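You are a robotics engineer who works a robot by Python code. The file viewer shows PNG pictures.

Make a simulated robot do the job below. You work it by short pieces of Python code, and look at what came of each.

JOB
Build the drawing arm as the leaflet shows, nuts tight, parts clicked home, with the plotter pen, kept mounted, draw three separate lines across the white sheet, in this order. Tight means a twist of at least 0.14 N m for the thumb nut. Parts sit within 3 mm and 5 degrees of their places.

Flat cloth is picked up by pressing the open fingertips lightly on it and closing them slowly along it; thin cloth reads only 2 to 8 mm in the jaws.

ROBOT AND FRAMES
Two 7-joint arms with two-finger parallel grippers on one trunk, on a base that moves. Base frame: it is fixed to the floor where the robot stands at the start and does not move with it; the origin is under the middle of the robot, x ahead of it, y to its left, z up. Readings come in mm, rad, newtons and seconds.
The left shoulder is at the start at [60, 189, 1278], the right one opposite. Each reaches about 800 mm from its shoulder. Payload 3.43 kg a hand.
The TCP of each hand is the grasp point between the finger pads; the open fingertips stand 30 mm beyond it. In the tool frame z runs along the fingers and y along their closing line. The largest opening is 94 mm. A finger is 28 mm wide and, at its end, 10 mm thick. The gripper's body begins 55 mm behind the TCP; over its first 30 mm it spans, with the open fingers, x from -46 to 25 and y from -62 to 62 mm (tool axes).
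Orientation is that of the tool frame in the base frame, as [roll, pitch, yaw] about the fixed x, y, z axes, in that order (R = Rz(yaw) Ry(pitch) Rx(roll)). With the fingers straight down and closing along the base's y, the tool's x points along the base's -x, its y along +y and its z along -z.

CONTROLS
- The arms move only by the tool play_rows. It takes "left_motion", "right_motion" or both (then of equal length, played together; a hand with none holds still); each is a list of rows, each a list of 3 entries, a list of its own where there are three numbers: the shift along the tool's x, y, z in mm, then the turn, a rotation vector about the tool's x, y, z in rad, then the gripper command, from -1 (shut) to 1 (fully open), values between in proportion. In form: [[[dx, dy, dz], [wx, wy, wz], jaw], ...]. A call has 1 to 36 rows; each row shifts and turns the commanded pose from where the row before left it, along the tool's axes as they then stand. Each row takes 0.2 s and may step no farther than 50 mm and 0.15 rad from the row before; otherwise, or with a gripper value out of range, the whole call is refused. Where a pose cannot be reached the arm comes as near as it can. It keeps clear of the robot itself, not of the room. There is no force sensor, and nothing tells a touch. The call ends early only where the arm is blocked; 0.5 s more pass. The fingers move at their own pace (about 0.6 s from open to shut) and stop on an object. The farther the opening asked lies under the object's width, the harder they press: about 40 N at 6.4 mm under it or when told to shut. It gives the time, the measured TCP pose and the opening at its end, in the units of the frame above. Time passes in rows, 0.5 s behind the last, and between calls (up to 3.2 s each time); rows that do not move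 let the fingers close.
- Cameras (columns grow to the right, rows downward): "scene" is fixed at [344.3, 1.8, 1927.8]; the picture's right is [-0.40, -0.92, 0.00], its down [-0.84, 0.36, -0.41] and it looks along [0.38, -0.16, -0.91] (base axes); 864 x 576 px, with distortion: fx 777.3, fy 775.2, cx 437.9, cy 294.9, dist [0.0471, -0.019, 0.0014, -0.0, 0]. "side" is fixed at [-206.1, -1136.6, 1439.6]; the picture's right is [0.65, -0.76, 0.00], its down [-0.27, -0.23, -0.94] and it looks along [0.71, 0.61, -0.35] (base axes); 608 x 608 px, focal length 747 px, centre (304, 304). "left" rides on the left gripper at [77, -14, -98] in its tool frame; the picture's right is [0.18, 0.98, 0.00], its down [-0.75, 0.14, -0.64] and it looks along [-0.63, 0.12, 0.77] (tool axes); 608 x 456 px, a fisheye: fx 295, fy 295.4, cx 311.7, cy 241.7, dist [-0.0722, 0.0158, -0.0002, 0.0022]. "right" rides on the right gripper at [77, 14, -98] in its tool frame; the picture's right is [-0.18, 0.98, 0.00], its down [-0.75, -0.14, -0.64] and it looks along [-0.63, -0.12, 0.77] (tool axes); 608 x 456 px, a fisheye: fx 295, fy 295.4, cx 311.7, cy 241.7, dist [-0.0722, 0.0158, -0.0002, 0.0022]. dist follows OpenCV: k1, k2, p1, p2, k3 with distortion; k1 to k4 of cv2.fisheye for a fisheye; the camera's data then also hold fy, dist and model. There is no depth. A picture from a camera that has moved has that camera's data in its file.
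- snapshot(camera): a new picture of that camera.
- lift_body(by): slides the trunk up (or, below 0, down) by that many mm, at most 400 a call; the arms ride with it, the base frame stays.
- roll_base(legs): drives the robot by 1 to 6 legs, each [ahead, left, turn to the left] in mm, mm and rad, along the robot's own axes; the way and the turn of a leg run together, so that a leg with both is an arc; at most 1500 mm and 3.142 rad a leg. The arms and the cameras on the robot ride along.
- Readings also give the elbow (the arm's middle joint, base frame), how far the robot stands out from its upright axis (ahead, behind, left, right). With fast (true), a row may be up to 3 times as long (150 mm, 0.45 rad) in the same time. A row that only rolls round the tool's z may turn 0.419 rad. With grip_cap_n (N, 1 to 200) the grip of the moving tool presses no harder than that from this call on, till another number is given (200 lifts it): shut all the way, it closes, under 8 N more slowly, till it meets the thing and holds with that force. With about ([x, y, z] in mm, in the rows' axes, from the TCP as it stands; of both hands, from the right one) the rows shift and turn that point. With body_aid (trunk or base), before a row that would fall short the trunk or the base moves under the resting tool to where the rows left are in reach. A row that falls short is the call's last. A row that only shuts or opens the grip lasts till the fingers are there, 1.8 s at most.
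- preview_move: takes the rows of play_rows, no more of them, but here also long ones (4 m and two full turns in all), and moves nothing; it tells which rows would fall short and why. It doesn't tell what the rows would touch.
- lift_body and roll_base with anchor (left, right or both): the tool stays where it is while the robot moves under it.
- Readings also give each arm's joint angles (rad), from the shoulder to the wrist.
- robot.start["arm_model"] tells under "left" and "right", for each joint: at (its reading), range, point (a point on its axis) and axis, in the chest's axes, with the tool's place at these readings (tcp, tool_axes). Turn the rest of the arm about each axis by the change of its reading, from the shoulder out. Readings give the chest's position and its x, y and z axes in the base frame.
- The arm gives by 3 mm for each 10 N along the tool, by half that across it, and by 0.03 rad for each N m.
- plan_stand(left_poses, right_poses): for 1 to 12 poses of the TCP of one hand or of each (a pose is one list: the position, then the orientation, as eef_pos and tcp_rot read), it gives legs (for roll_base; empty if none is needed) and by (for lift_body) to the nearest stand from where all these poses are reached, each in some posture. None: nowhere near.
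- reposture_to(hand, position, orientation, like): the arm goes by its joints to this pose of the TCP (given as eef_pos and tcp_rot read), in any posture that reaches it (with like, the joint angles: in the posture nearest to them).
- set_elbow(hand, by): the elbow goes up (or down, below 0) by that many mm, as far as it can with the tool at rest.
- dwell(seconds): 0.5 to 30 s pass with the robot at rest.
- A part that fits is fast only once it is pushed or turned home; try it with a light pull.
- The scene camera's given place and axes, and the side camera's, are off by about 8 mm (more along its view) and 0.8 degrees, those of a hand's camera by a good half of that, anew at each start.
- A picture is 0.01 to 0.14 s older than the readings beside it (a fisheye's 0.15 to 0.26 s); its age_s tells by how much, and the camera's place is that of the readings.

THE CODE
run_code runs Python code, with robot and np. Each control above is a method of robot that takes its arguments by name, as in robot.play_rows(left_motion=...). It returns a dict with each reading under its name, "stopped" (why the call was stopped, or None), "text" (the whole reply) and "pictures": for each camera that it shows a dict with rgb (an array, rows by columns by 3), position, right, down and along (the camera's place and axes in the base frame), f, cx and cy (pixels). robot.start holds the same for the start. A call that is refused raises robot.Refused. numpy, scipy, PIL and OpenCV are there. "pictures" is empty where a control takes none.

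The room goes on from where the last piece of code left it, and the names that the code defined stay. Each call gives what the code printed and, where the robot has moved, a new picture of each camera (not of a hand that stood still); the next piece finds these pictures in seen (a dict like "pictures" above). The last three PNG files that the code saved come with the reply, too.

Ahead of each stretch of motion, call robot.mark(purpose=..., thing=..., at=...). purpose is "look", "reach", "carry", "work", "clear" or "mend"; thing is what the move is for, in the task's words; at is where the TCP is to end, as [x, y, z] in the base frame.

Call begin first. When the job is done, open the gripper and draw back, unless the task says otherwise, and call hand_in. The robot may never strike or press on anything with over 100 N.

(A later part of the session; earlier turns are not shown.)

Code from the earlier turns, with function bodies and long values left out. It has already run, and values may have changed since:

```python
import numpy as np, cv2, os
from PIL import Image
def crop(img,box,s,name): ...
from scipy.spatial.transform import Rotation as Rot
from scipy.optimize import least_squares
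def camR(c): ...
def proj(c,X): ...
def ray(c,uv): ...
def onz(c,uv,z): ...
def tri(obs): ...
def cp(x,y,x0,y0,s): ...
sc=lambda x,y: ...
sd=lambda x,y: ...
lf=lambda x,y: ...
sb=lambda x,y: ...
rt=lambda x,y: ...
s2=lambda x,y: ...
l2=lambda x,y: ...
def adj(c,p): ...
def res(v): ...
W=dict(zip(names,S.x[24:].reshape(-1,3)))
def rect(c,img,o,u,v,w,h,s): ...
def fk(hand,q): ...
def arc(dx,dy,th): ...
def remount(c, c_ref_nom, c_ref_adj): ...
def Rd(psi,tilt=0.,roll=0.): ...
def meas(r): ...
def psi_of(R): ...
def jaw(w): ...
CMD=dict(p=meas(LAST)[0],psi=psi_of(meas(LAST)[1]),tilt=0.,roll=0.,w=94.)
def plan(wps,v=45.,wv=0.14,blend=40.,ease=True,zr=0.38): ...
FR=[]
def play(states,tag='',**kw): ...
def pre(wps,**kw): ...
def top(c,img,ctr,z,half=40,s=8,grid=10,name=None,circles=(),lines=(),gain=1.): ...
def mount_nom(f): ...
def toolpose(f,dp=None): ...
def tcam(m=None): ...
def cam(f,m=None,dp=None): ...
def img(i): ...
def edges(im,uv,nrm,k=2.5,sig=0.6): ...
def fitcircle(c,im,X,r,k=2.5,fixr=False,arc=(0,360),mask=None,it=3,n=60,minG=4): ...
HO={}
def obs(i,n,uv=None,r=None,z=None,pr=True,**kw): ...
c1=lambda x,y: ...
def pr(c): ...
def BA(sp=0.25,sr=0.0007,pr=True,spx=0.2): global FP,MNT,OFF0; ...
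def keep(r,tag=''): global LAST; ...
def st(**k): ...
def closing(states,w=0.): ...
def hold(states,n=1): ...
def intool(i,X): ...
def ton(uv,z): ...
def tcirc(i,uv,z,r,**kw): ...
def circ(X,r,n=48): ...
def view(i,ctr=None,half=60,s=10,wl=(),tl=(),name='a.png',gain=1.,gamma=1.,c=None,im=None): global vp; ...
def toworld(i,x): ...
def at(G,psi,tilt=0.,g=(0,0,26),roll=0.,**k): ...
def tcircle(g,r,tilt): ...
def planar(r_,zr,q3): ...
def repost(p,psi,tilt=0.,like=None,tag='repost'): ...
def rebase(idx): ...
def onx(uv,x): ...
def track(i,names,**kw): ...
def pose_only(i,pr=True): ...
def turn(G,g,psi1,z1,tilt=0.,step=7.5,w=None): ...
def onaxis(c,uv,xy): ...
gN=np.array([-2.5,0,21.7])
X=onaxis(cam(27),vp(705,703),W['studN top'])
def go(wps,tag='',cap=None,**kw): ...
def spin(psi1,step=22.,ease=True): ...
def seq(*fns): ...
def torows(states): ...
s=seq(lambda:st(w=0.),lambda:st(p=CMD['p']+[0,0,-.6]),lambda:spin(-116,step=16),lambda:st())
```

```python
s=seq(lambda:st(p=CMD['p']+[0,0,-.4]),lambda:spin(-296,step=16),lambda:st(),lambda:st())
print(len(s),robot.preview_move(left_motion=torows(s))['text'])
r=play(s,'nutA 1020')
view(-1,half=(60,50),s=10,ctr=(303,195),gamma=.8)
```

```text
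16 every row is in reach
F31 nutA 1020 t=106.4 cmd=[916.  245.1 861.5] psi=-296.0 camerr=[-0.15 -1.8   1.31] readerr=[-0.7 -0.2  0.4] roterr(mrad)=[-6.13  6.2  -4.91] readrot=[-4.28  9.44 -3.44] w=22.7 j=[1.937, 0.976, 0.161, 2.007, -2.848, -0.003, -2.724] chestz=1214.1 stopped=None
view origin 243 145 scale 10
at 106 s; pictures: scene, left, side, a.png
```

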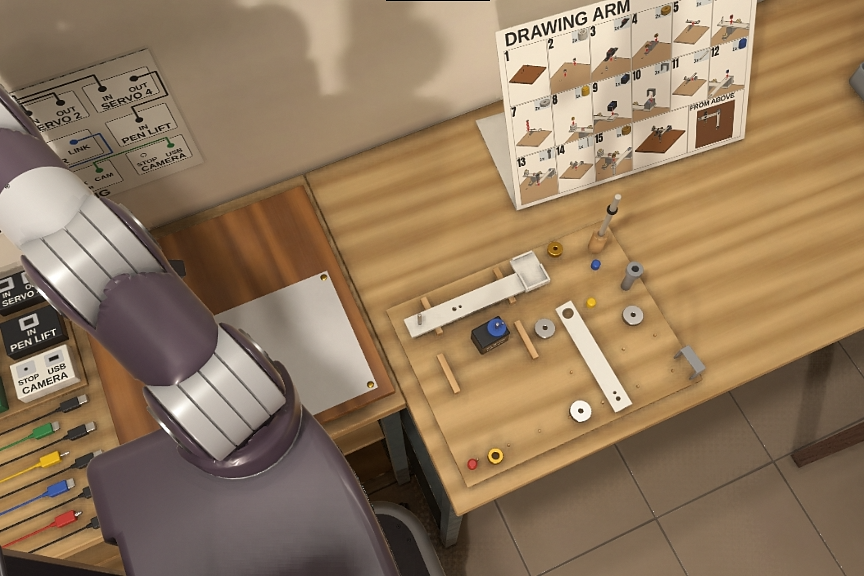

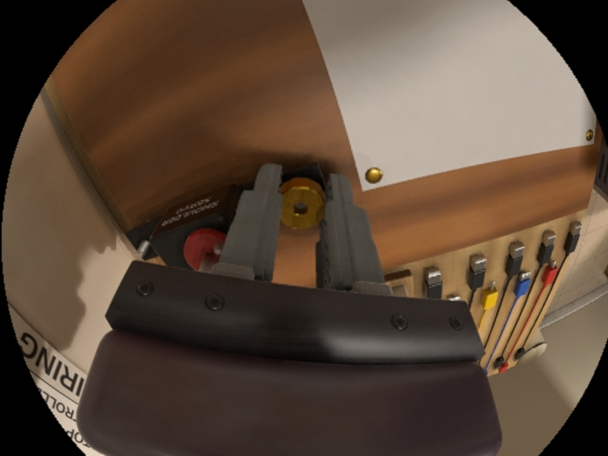

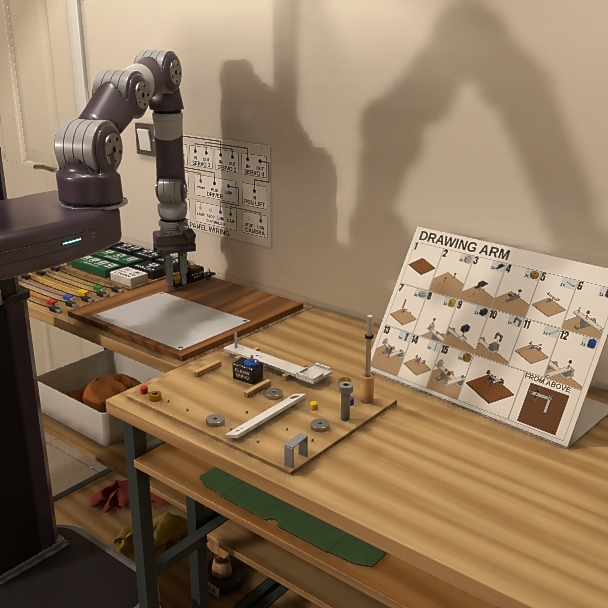

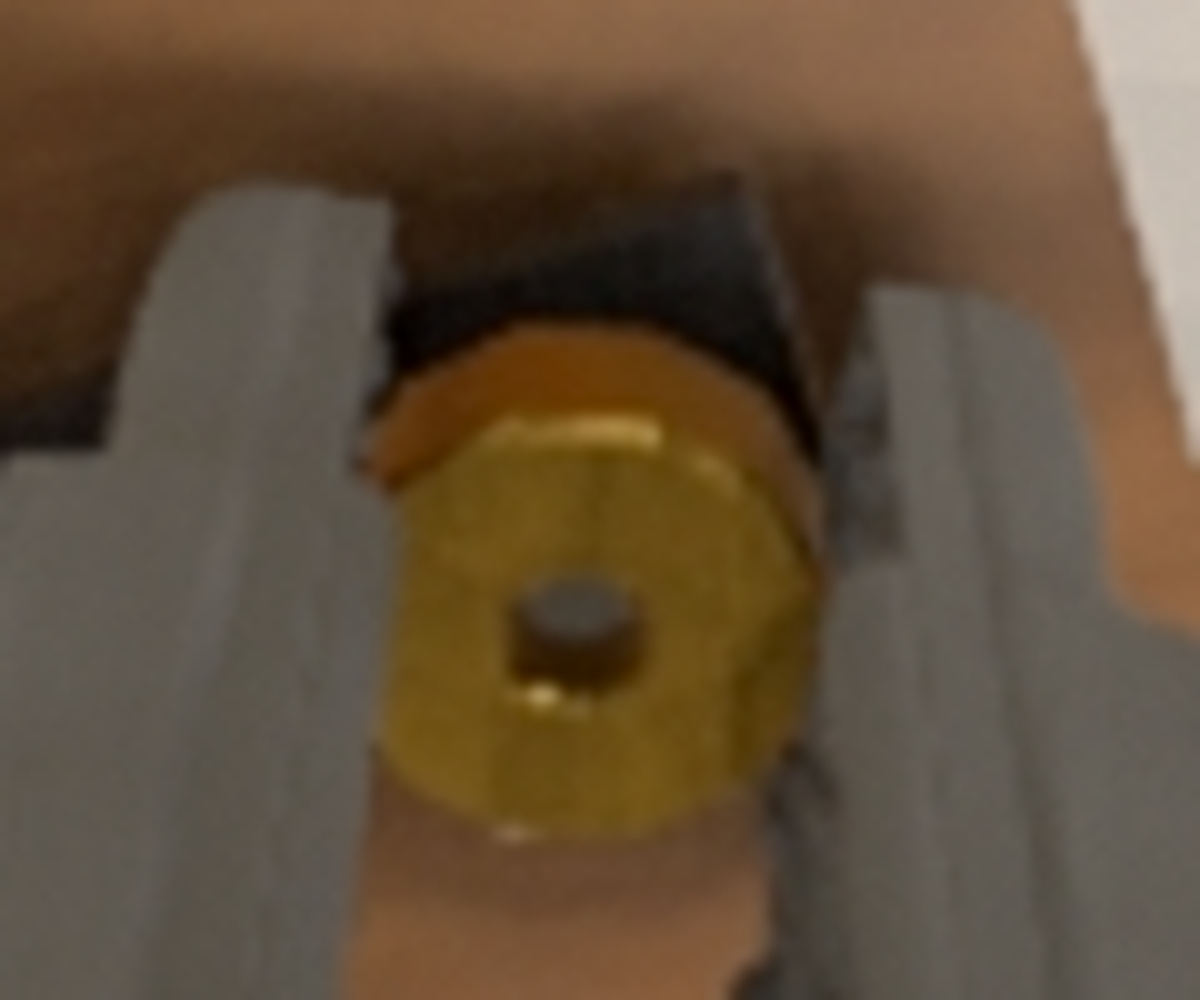

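```python
s=seq(lambda:st(w=29.5),lambda:spin(244),lambda:st(),lambda:st(w=0.))
r=play(s,'regrip')
a=view(-1,half=(40,35),s=10,ctr=(303,200),gamma=.8,name=None)
s=seq(lambda:st(p=CMD['p']+[0,0,-.4]),lambda:spin(64,step=16),lambda:st(),lambda:st())
r=play(s,'nutA 1200')
b=view(-1,half=(40,35),s=10,ctr=(303,200),gamma=.8,name=None)
def side_by_side(ims,name='a.png'):
    m=Image.new('RGB',(sum(i.width for i in ims),max(i.height for i in ims))); x=0
    for i in ims: m.paste(i,(x,0)); x+=i.width
    m.save(name)
side_by_side([a,b])
```

```text
F32 regrip t=113.2 cmd=[916.  245.1 861.5] psi=244.0 camerr=[0.54 2.3  0.9 ] readerr=[1.  1.7 1.9] roterr(mrad)=[-1.38  4.68  2.54] readrot=[-1.1   2.31  1.99] w=22.7 j=[1.939, 0.998, 0.119, 2.03, 1.868, 0.0, 1.99] chestz=1215.1 stopped=None
view origin 263 165 scale 10
F33 nutA 1200 t=116.5 cmd=[916.  245.1 861.1] psi=64.0 camerr=[ 0.67 -1.3   1.43] readerr=[-0.4 -0.9  1.4] roterr(mrad)=[-6.15  5.34 -0.02] readrot=[-4.71  6.3  -2.43] w=22.7 j=[1.939, 0.958, 0.197, 1.986, 0.288, 0.009, 0.426] chestz=1214.5 stopped=None
view origin 263 165 scale 10
at 117 s; pictures: scene, side, a.png
```

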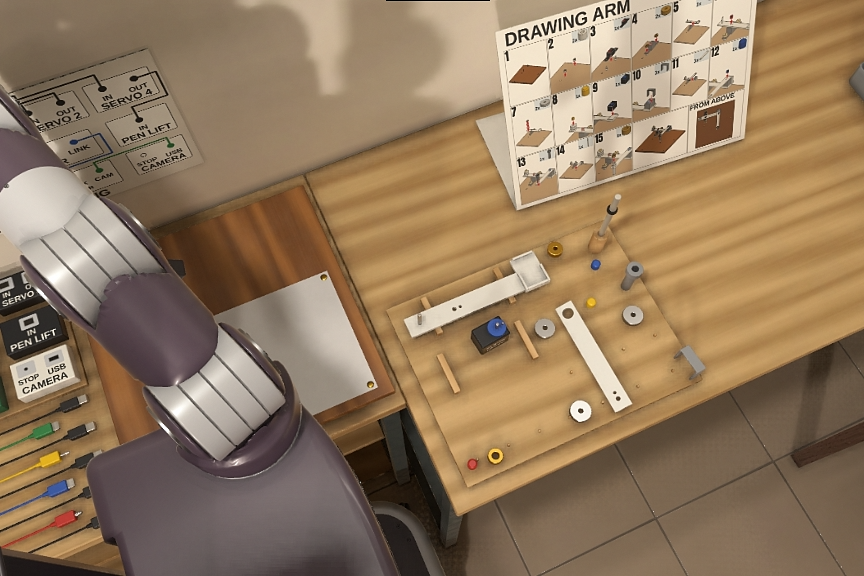

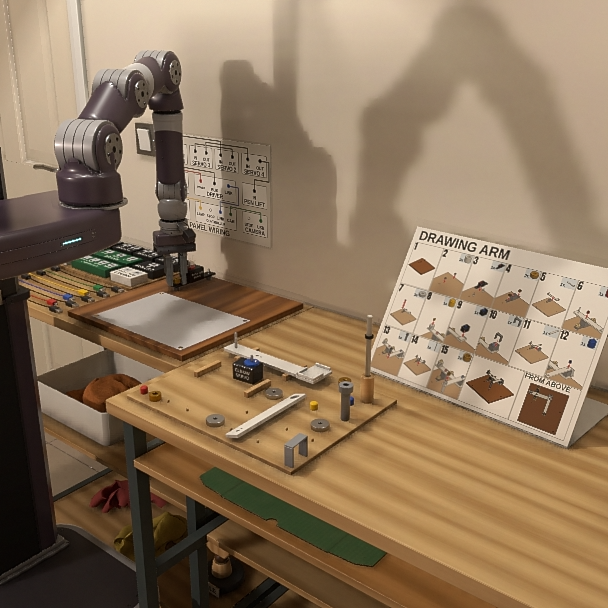

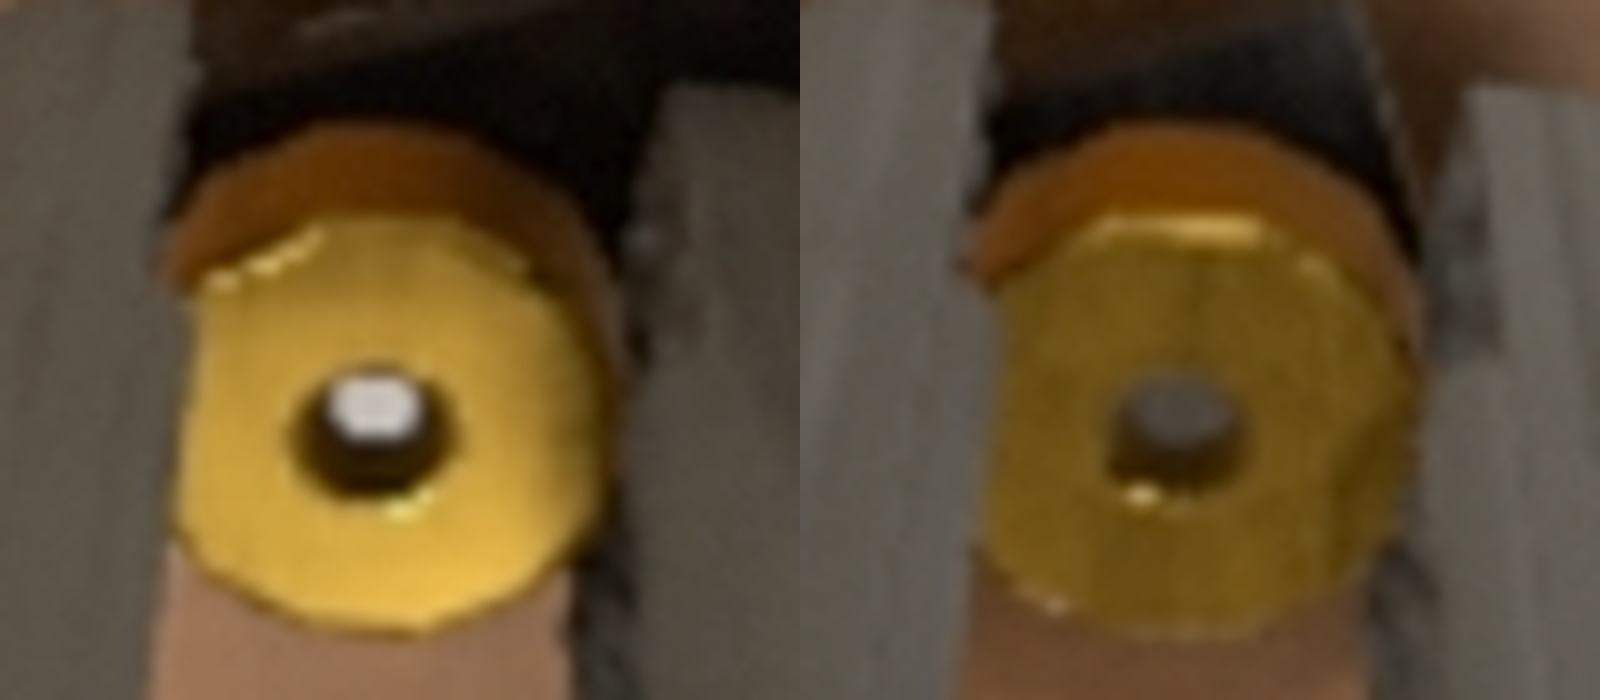

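```python
s=seq(lambda:spin(52,step=6,ease=False),lambda:st())
r=play(s,'nutA +12')
b2=view(-1,half=(40,35),s=10,ctr=(303,200),gamma=.8,name=None)
side_by_side([b,b2])
```

```text
F34 nutA +12 t=117.4 cmd=[916.  245.1 861.1] psi=52.0 camerr=[ 0.63 -0.62  1.06] readerr=[-0.4 -0.7  1.4] roterr(mrad)=[-6.99 10.15 -0.77] readrot=[-4.44 10.56 -0.01] w=22.7 j=[1.937, 0.977, 0.161, 2.005, 0.182, 0.01, 0.325] chestz=1214.5 stopped=None
view origin 263 165 scale 10
at 117 s; pictures: scene, left, side, a.png
```

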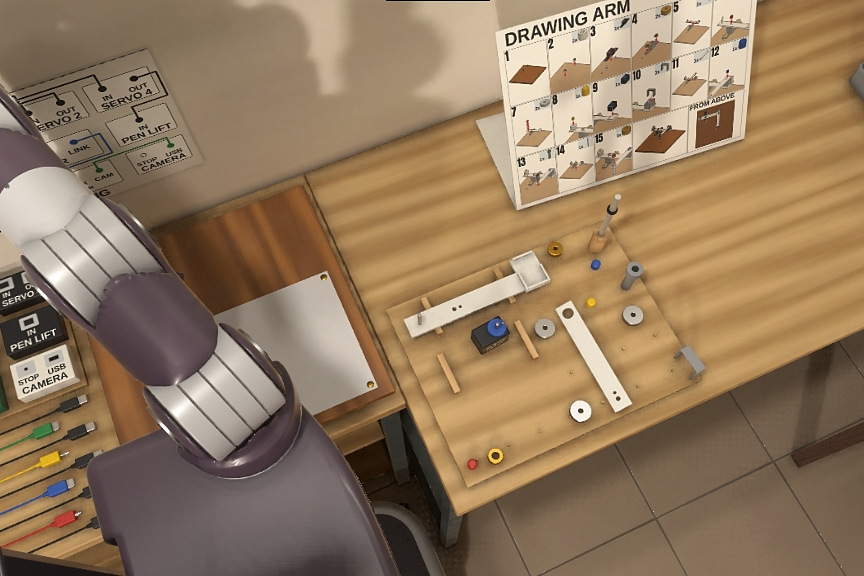

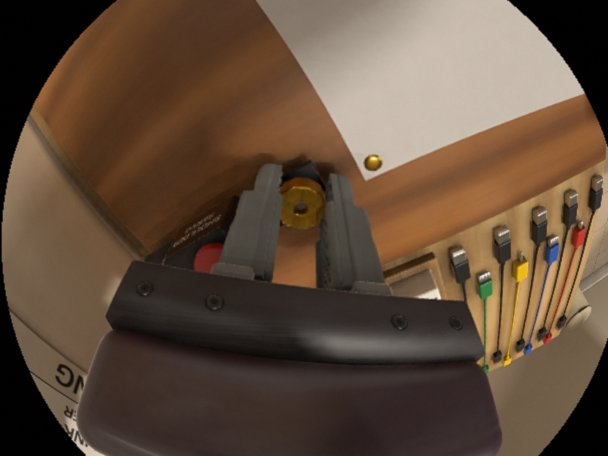

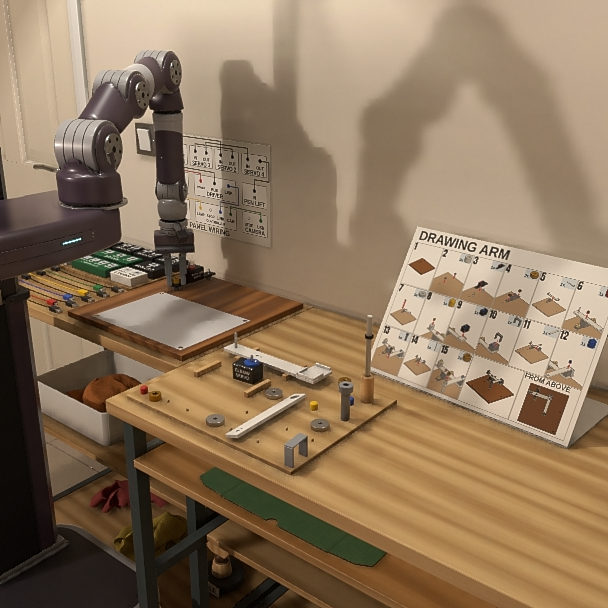

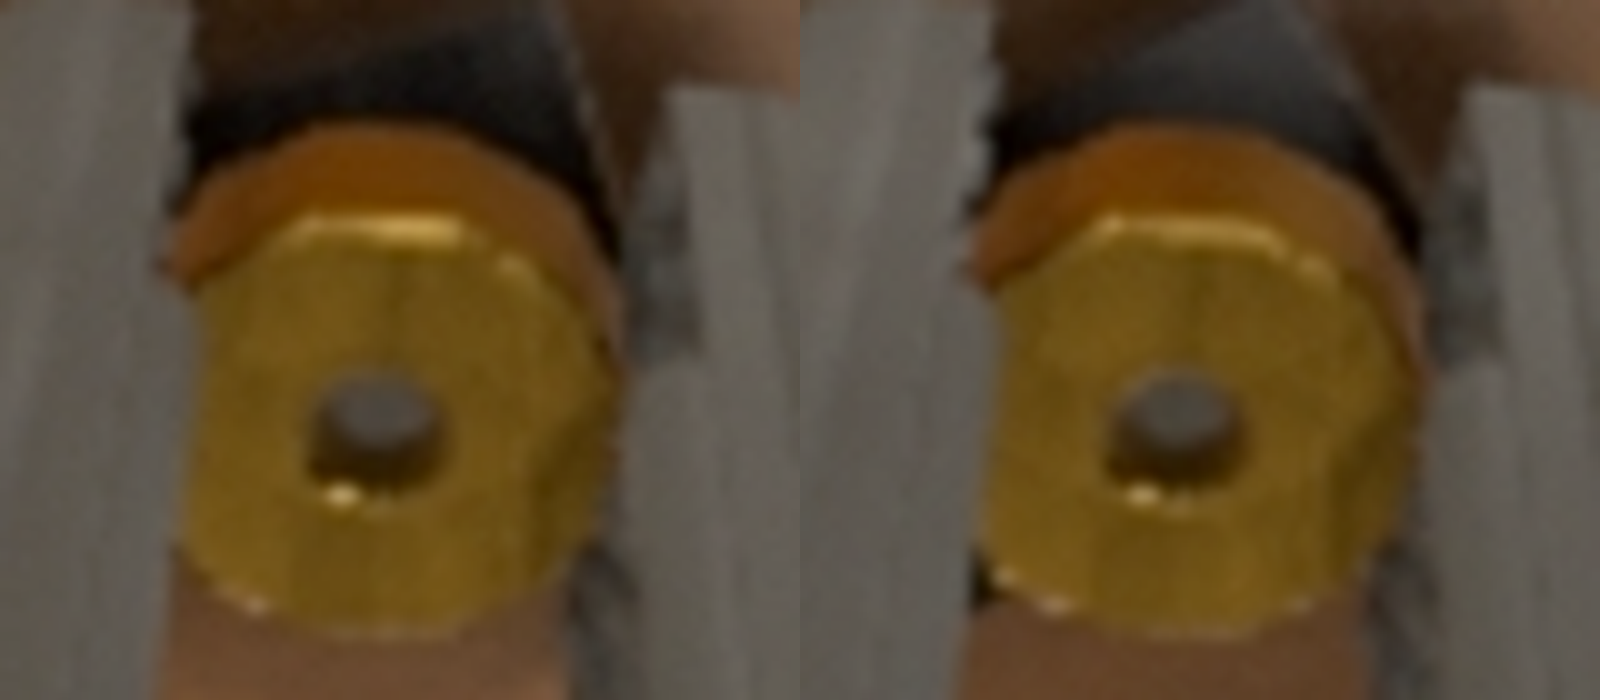

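```python
s=seq(lambda:st(p=CMD['p']+[0,0,-.3]),lambda:spin(-83,step=14),lambda:st())
r=play(s,'nutA 1347')
b3=view(-1,half=(40,35),s=10,ctr=(303,200),gamma=.8,name=None)
side_by_side([a,b3])
```

```text
F35 nutA 1347 t=120.1 cmd=[916.  245.1 860.8] psi=-83.0 camerr=[0.14 0.94 0.94] readerr=[0.5 1.7 1.1] roterr(mrad)=[-0.04  6.94 -1.85] readrot=[-3.15  9.28 -0.98] w=22.7 j=[1.941, 1.019, 0.073, 2.056, -0.96, 0.002, -0.894] chestz=1212.4 stopped=None
view origin 263 165 scale 10
at 120 s; pictures: scene, left, side, a.png
```

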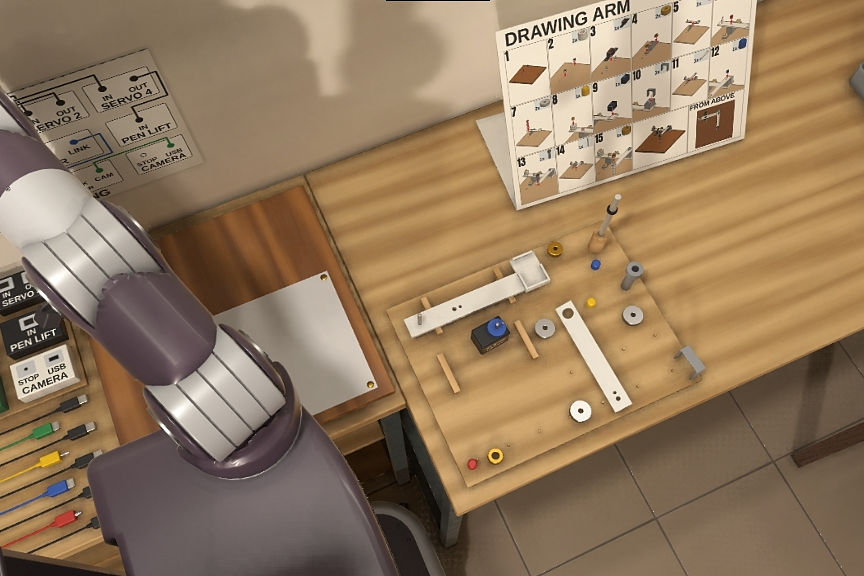

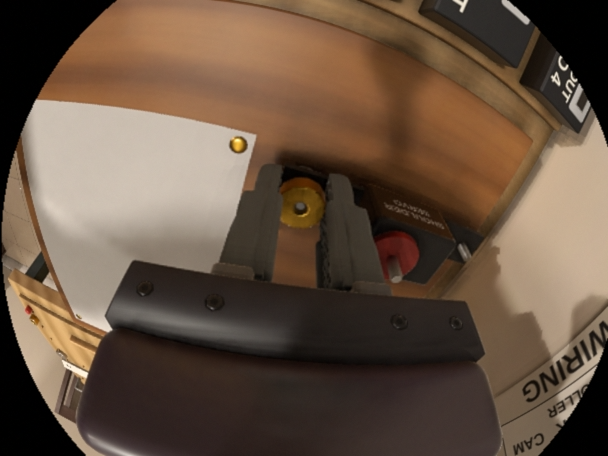

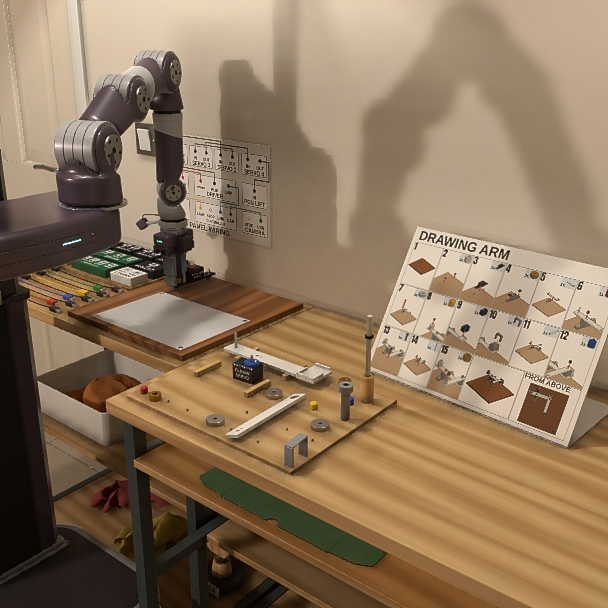

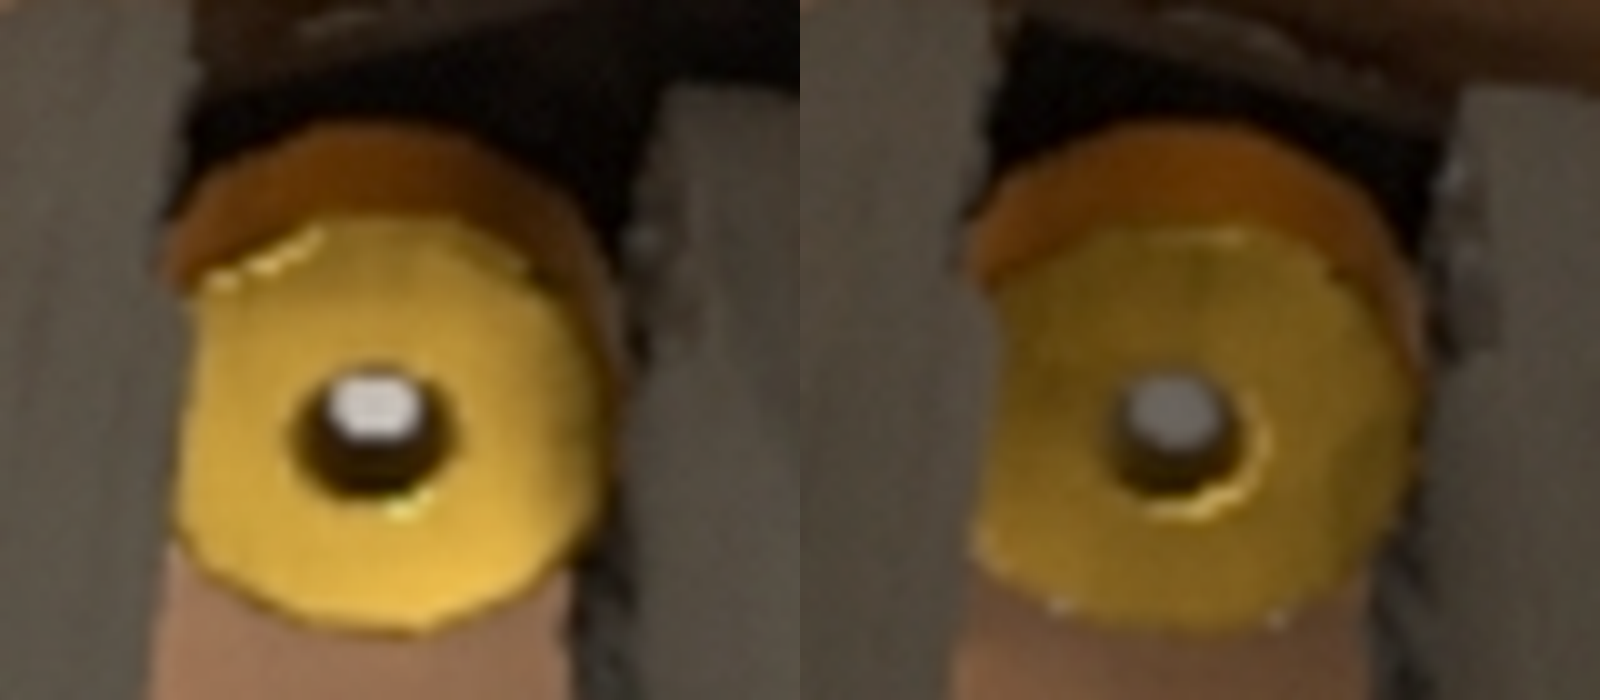

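```python
s=seq(lambda:st(p=CMD['p']+[0,0,-.4]),lambda:spin(-278,step=15),lambda:st())
r=play(s,'nutA 1542')
b4=view(-1,half=(40,35),s=10,ctr=(303,200),gamma=.8,name=None)
side_by_side([b3,b4])
```

```text
F36 nutA 1542 t=123.4 cmd=[916.  245.1 860.4] psi=-278.0 camerr=[0.82 0.12 1.84] readerr=[0.7 1.4 1.5] roterr(mrad)=[-1.01  5.04 -2.42] readrot=[-0.91  7.8  -2.58] w=23.6 j=[1.939, 1.012, 0.087, 2.049, -2.651, 0.002, -2.608] chestz=1212.5 stopped=None
view origin 263 165 scale 10
at 123 s; pictures: scene, left, side, a.png
```

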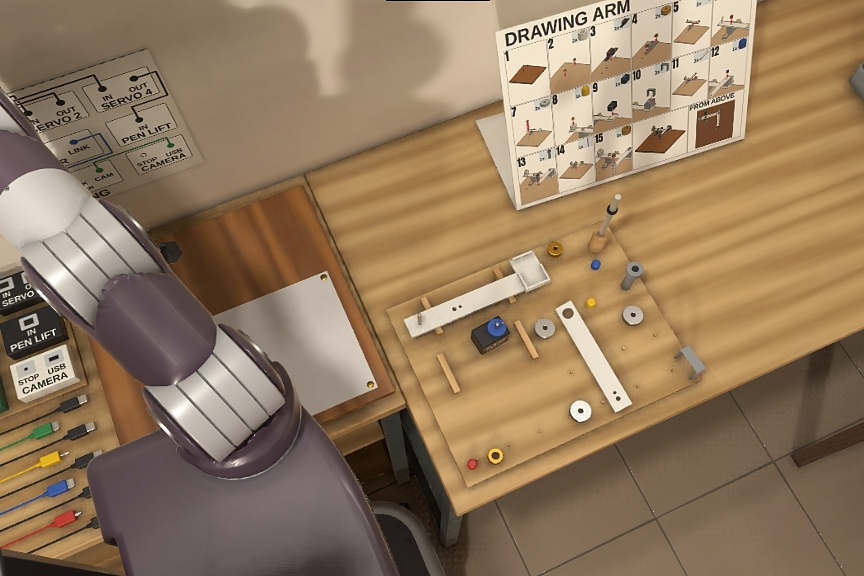

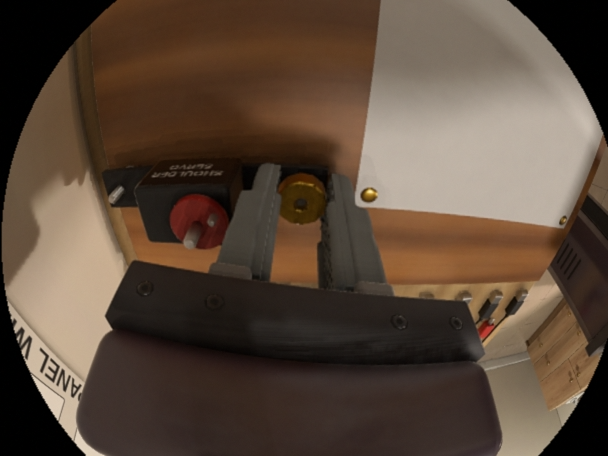

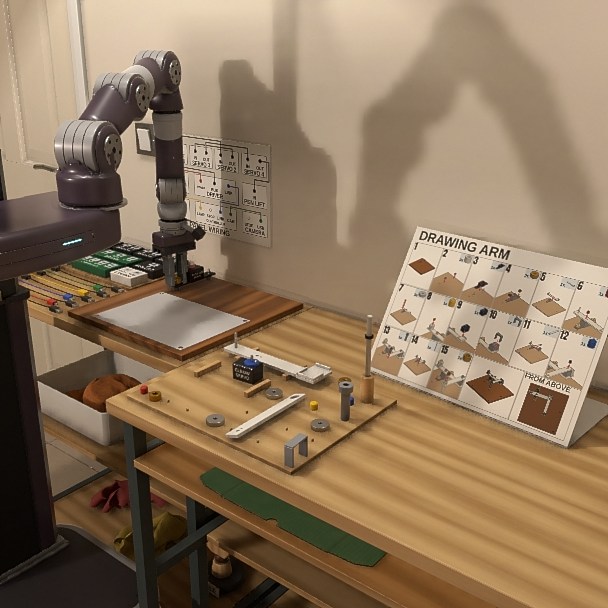

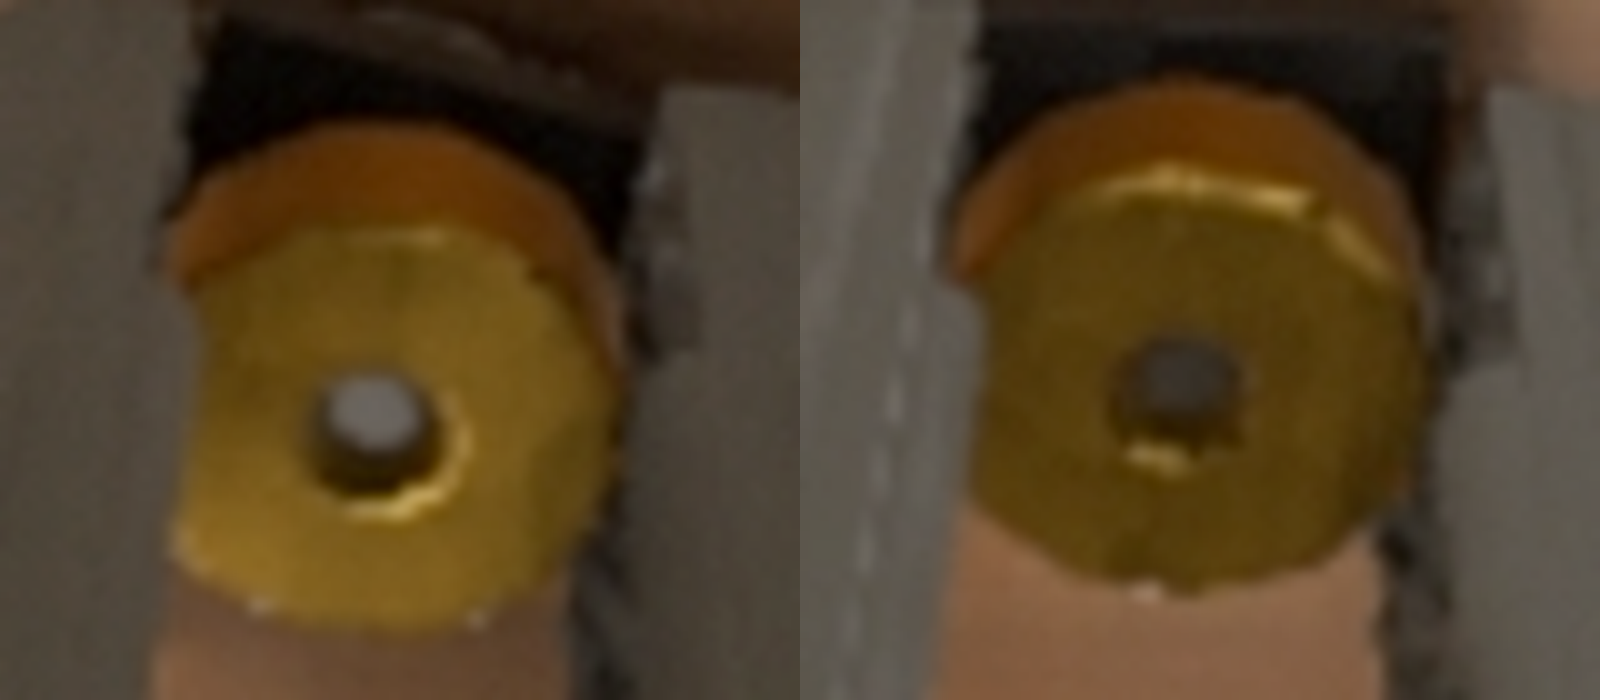

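```python
def relrot(i,j,z=812.5,box=None):
    "true turn of the hand between two frames about the stud, from the background"
    out=[]
    for k in (i,j):
        c=cam(k); pts=[]
        for n in ('pin3',): pts.append(fitcircle(c,img(k),W[n],5.3,fixr=True,k=4)[0])
        out.append(intool(k,pts[0]))
    return out
s=seq(lambda:spin(-285,step=3.5,ease=False),lambda:st())
r=play(s,'nutA +7')
b5=view(-1,half=(40,35),s=10,ctr=(303,200),gamma=.8,name=None)
side_by_side([b4,b5])
```

```text
F37 nutA +7 t=124.2 cmd=[916.  245.1 860.4] psi=-285.0 camerr=[-0.14  0.04  1.2 ] readerr=[0.7 1.4 1.4] roterr(mrad)=[-5.07  1.78  0.26] readrot=[-2.48  2.32 -1.41] w=22.8 j=[1.943, 0.958, 0.187, 1.993, -2.709, -0.007, -2.672] chestz=1212.4 stopped=None
view origin 263 165 scale 10
at 124 s; pictures: scene, left, side, a.png
```

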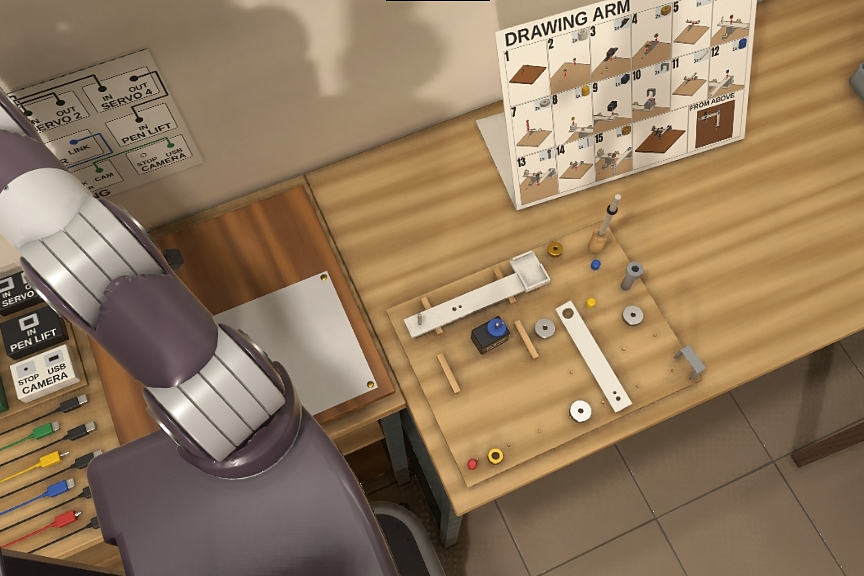

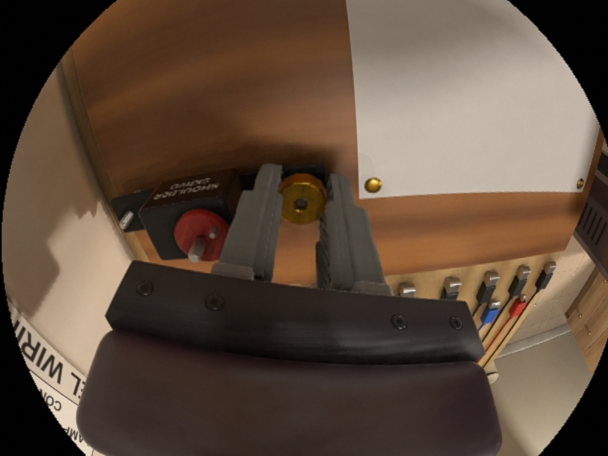

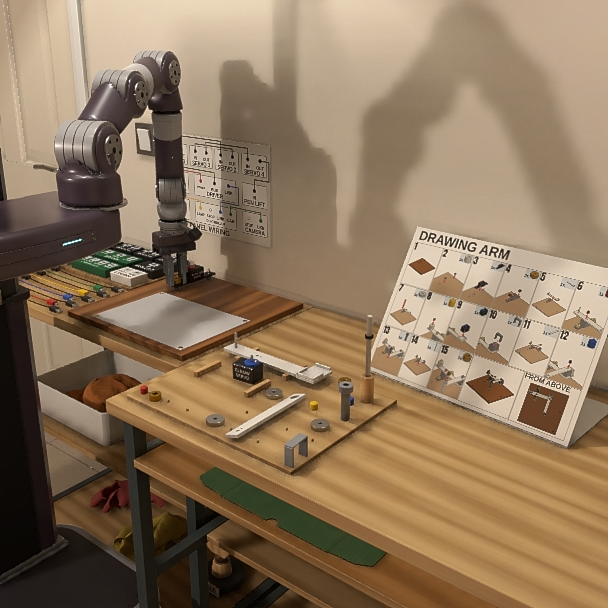

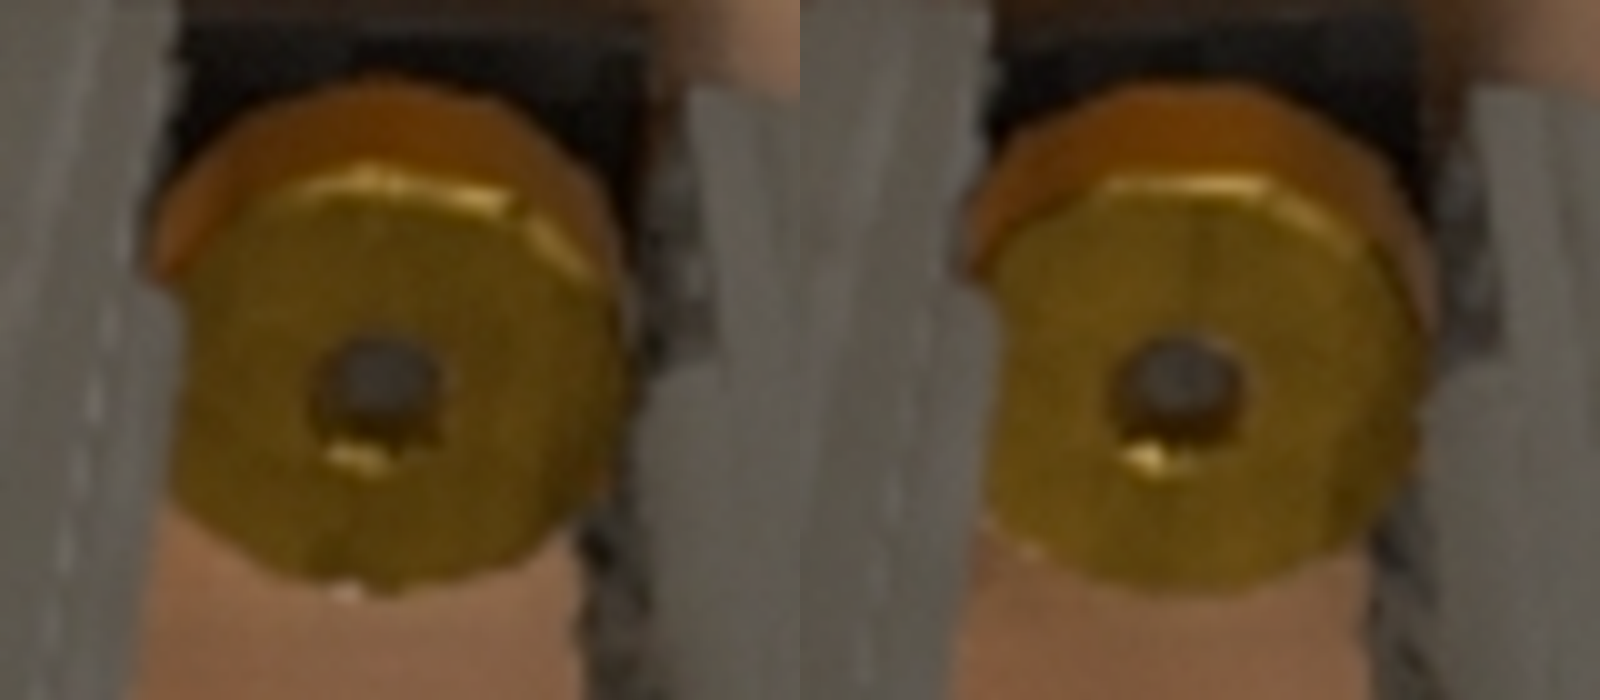

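```python
s=seq(lambda:st(),lambda:spin(-289,step=2,ease=False),lambda:st())
r=play(s,'nutA +4',grip_cap_n=30)
b6=view(-1,half=(40,35),s=10,ctr=(303,200),gamma=.8,name=None)
side_by_side([b5,b6])
for k in (35,36,37,38):
    # true yaw of the hand from the two sheet pins / horn, against the commanded yaw
    c=cam(k); A=fitcircle(c,img(k),W['pin3'],5.3,fixr=True,k=4)[0]; B=fitcircle(c,img(k),W['shorn'],14,fixr=True,k=3)[0] if k>35 else None
    if B is not None:
        d=B-A; d0=W['shorn']-W['pin3']; print(k,(np.arctan2(d0[1],d0[0])-np.arctan2(d[1],d[0]))*1000+Rot.from_matrix(toolpose(FR[k])[1]@FR[k]['cmd']['R'].T).as_rotvec()[2]*1000)
    j=FR[k]['r']['left_joint angles']; print(k,'joint sum',(j[0]+j[4]+j[6])*1000-np.radians(FR[k]['cmd']['psi'])*1000)
```

```text
F38 nutA +4 t=125.2 cmd=[916.  245.1 860.4] psi=-289.0 camerr=[0.83 1.17 0.82] readerr=[0.9 1.8 1.4] roterr(mrad)=[-5.77  2.89 21.5 ] readrot=[-4.56  5.3  21.4 ] w=22.4 j=[1.941, 0.986, 0.134, 2.023, -2.74, -0.003, -2.688] chestz=1212.4 stopped=None
view origin 263 165 scale 10
35 joint sum 1535.6232791552936
36 52.64230873882238
36 joint sum 1532.0153205442366
37 5.066855411891281
37 joint sum 1536.188368183839
38 30.402731724699457
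38 joint sum 1557.001538263612
at 125 s; pictures: scene, side, a.png
```

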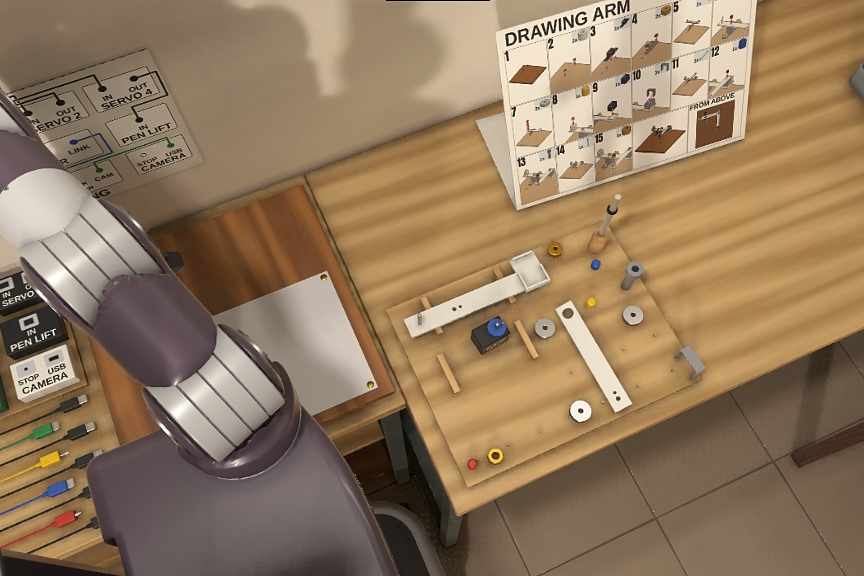

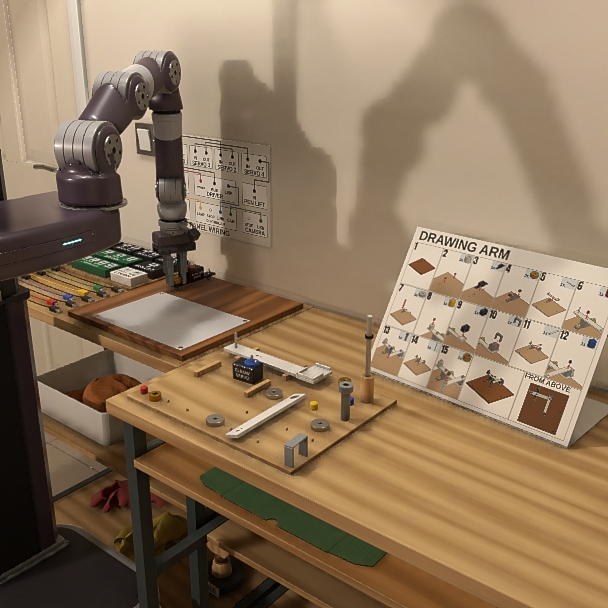

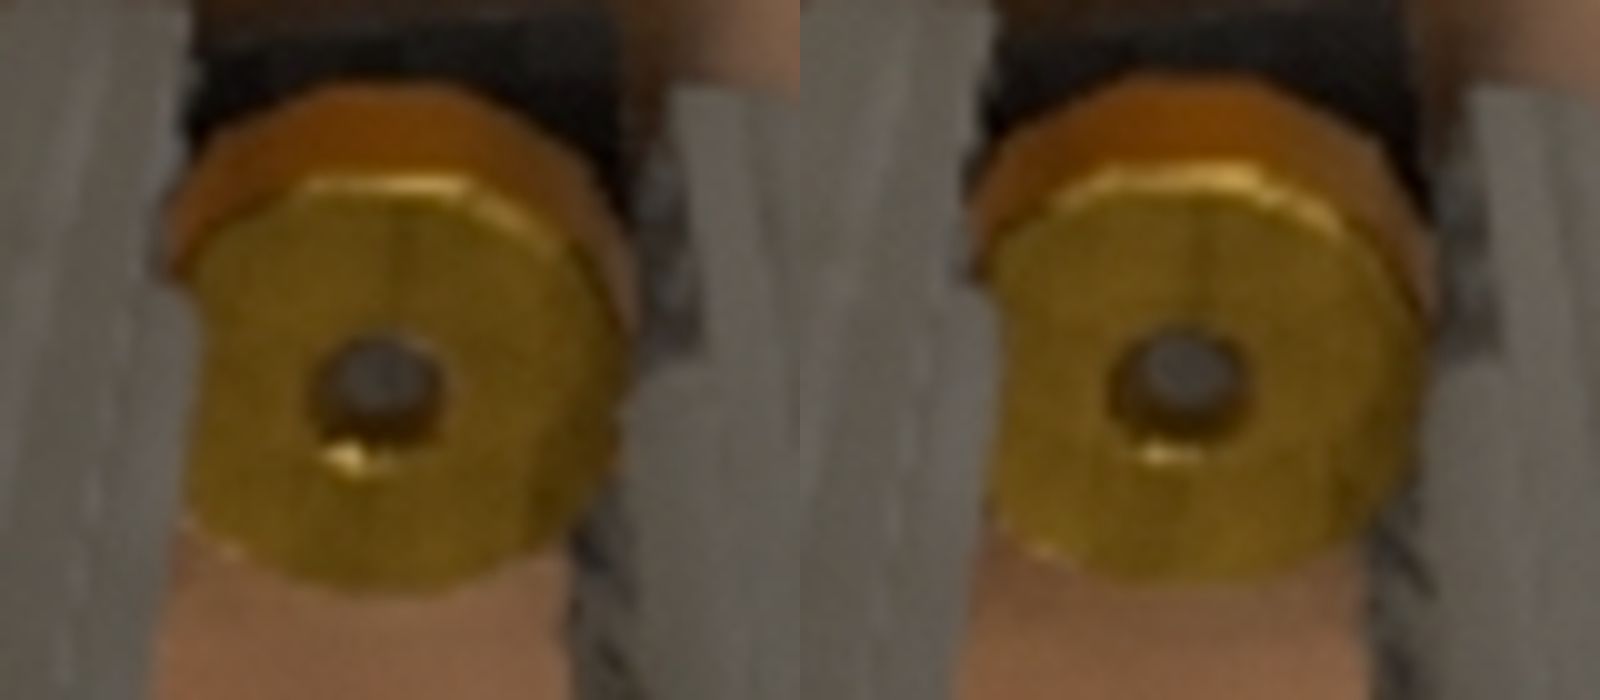

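```python
robot.mark(purpose='clear',thing='thumb nut',at=[916,245,925])
s=seq(lambda:st(w=29.5),lambda:spin(15))
r=play(s,'unwound')
print(W['nutB'],W['pen top'])
robot.mark(purpose='reach',thing='thumb nut',at=[789.5,-377,840])
wps=[dict(z=925,b=25),dict(p=[960,-20,935],psi=-25,w=36,b=150),at([790,-345,905],-88,12,g=(0,0,22),b=40),at([789.5,-382,850],-88,12,g=(0,0,22))]
pre(wps)
```

```text
F39 unwound t=128.6 cmd=[916.  245.1 860.4] psi=15.0 camerr=[ -5.54 -20.8   -1.76] readerr=[ -4.2 -20.3  -1.7] roterr(mrad)=[  -33.62   -51.82 -2066.83] readrot=[  -33.58   -56.26 -2065.46] w=29.1 j=[1.923, 0.993, 0.136, 2.056, -1.121, -0.056, -1.072] chestz=1212.7 stopped=stopped in row 12 (left hand): the arm was blocked; the commanded pose is now the measured one
    ['stopped in row 12 (left hand): the arm was blocked; the commanded pose is now the measured one']
[ 789.23 -383.31  819.79] [ 769.37 -448.    969.51]
18 rows
left hand would fall short: row 5, 6, 7, 8, 9, 10, 11, 12, 13, 14, 15, 16 (row 5: joint 1 at its end (1 is at the shoulder); short by 26.0 mm and 0.07 rad; no clear posture reaches the last pose from here; it does with the base -424.0 mm ahead and -424.0 to the left; with body_aid the robot looks for a place from which the rows are in reach)
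at 129 s; pictures: scene, left, side
```

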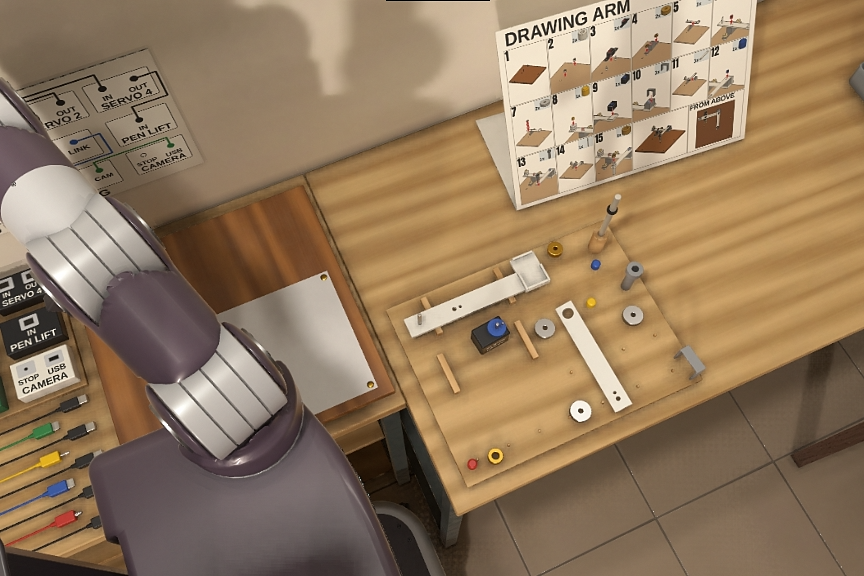

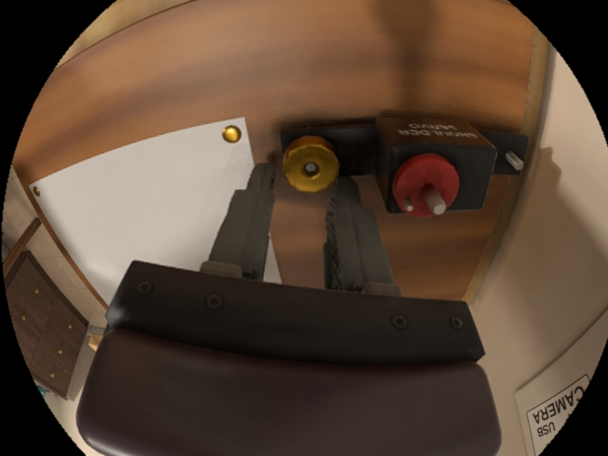

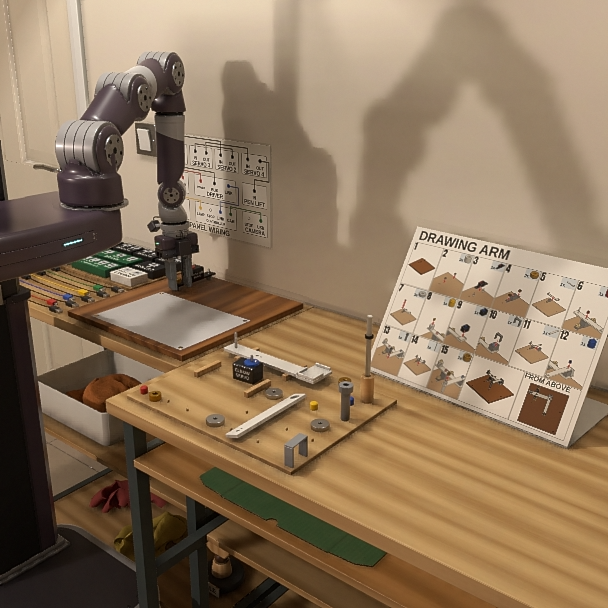

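```python
def sync(psi_near):
    f=FR[-1]; q,Q=toolpose(f,np.zeros(6)); p=(2*q+f['p'])/3; R=Rot.from_matrix([Q,f['R']]).mean().as_matrix()
    s=least_squares(lambda v:Rot.from_matrix(Rd(*v).T@R).as_rotvec(),[psi_near,0,0])
    CMD.update(p=p,R=R,psi=s.x[0],tilt=s.x[1],roll=s.x[2]); f['cmd']=dict(CMD); print('sync',p,s.x)
sync(-103)
s_=robot.snapshot(camera='left')['pictures']['left']; print(s_['position'],FR[-1]['pic']['position'],seen['left']['position'])
i=len(FR)-1
obs(i,'pin3',(231,134),r=5.3,fixr=True); obs(i,'shorn',(426,184)); obs(i,'studF top',(519,166),k=1.5,fixr=True); HO[i,'sheetFL']=np.array([245.,117.5])
print(W['pin3'],W['shorn'],W['studF top'])
t1=top(cam(39),img(39),(950,246),838,half=(50,40),s=10,grid=10)
t2=top(cam(37),img(37),(950,246),838,half=(50,40),s=10,grid=10,gain=1.6)
side_by_side([t1,t2])
view(-1,half=(160,70),s=5,ctr=(380,170),gamma=.8,name='b.png')
```

```text
sync [910.91 224.47 858.66] [-103.43    2.96   -0.65]
[914.8 307.2 952.5] [914.8 307.2 952.5] [914.8 307.2 952.5]
39 pin3 [874.74 252.9  812.17] r 5.30 e 0.11 ok 1.00 [231.21 133.89]
39 shorn [960.97 248.2  862.72] r 13.76 e 0.19 ok 0.78 [424.92 184.  ]
39 studF top [1028.88  248.48  840.81] r 2.00 e 0.12 ok 0.90 [519.93 166.34]
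[875.42 253.26 812.17] [962.33 246.18 862.72] [1028.45  248.3   840.81]
view origin 220 100 scale 5
at 129 s; pictures: a.png, b.png
```

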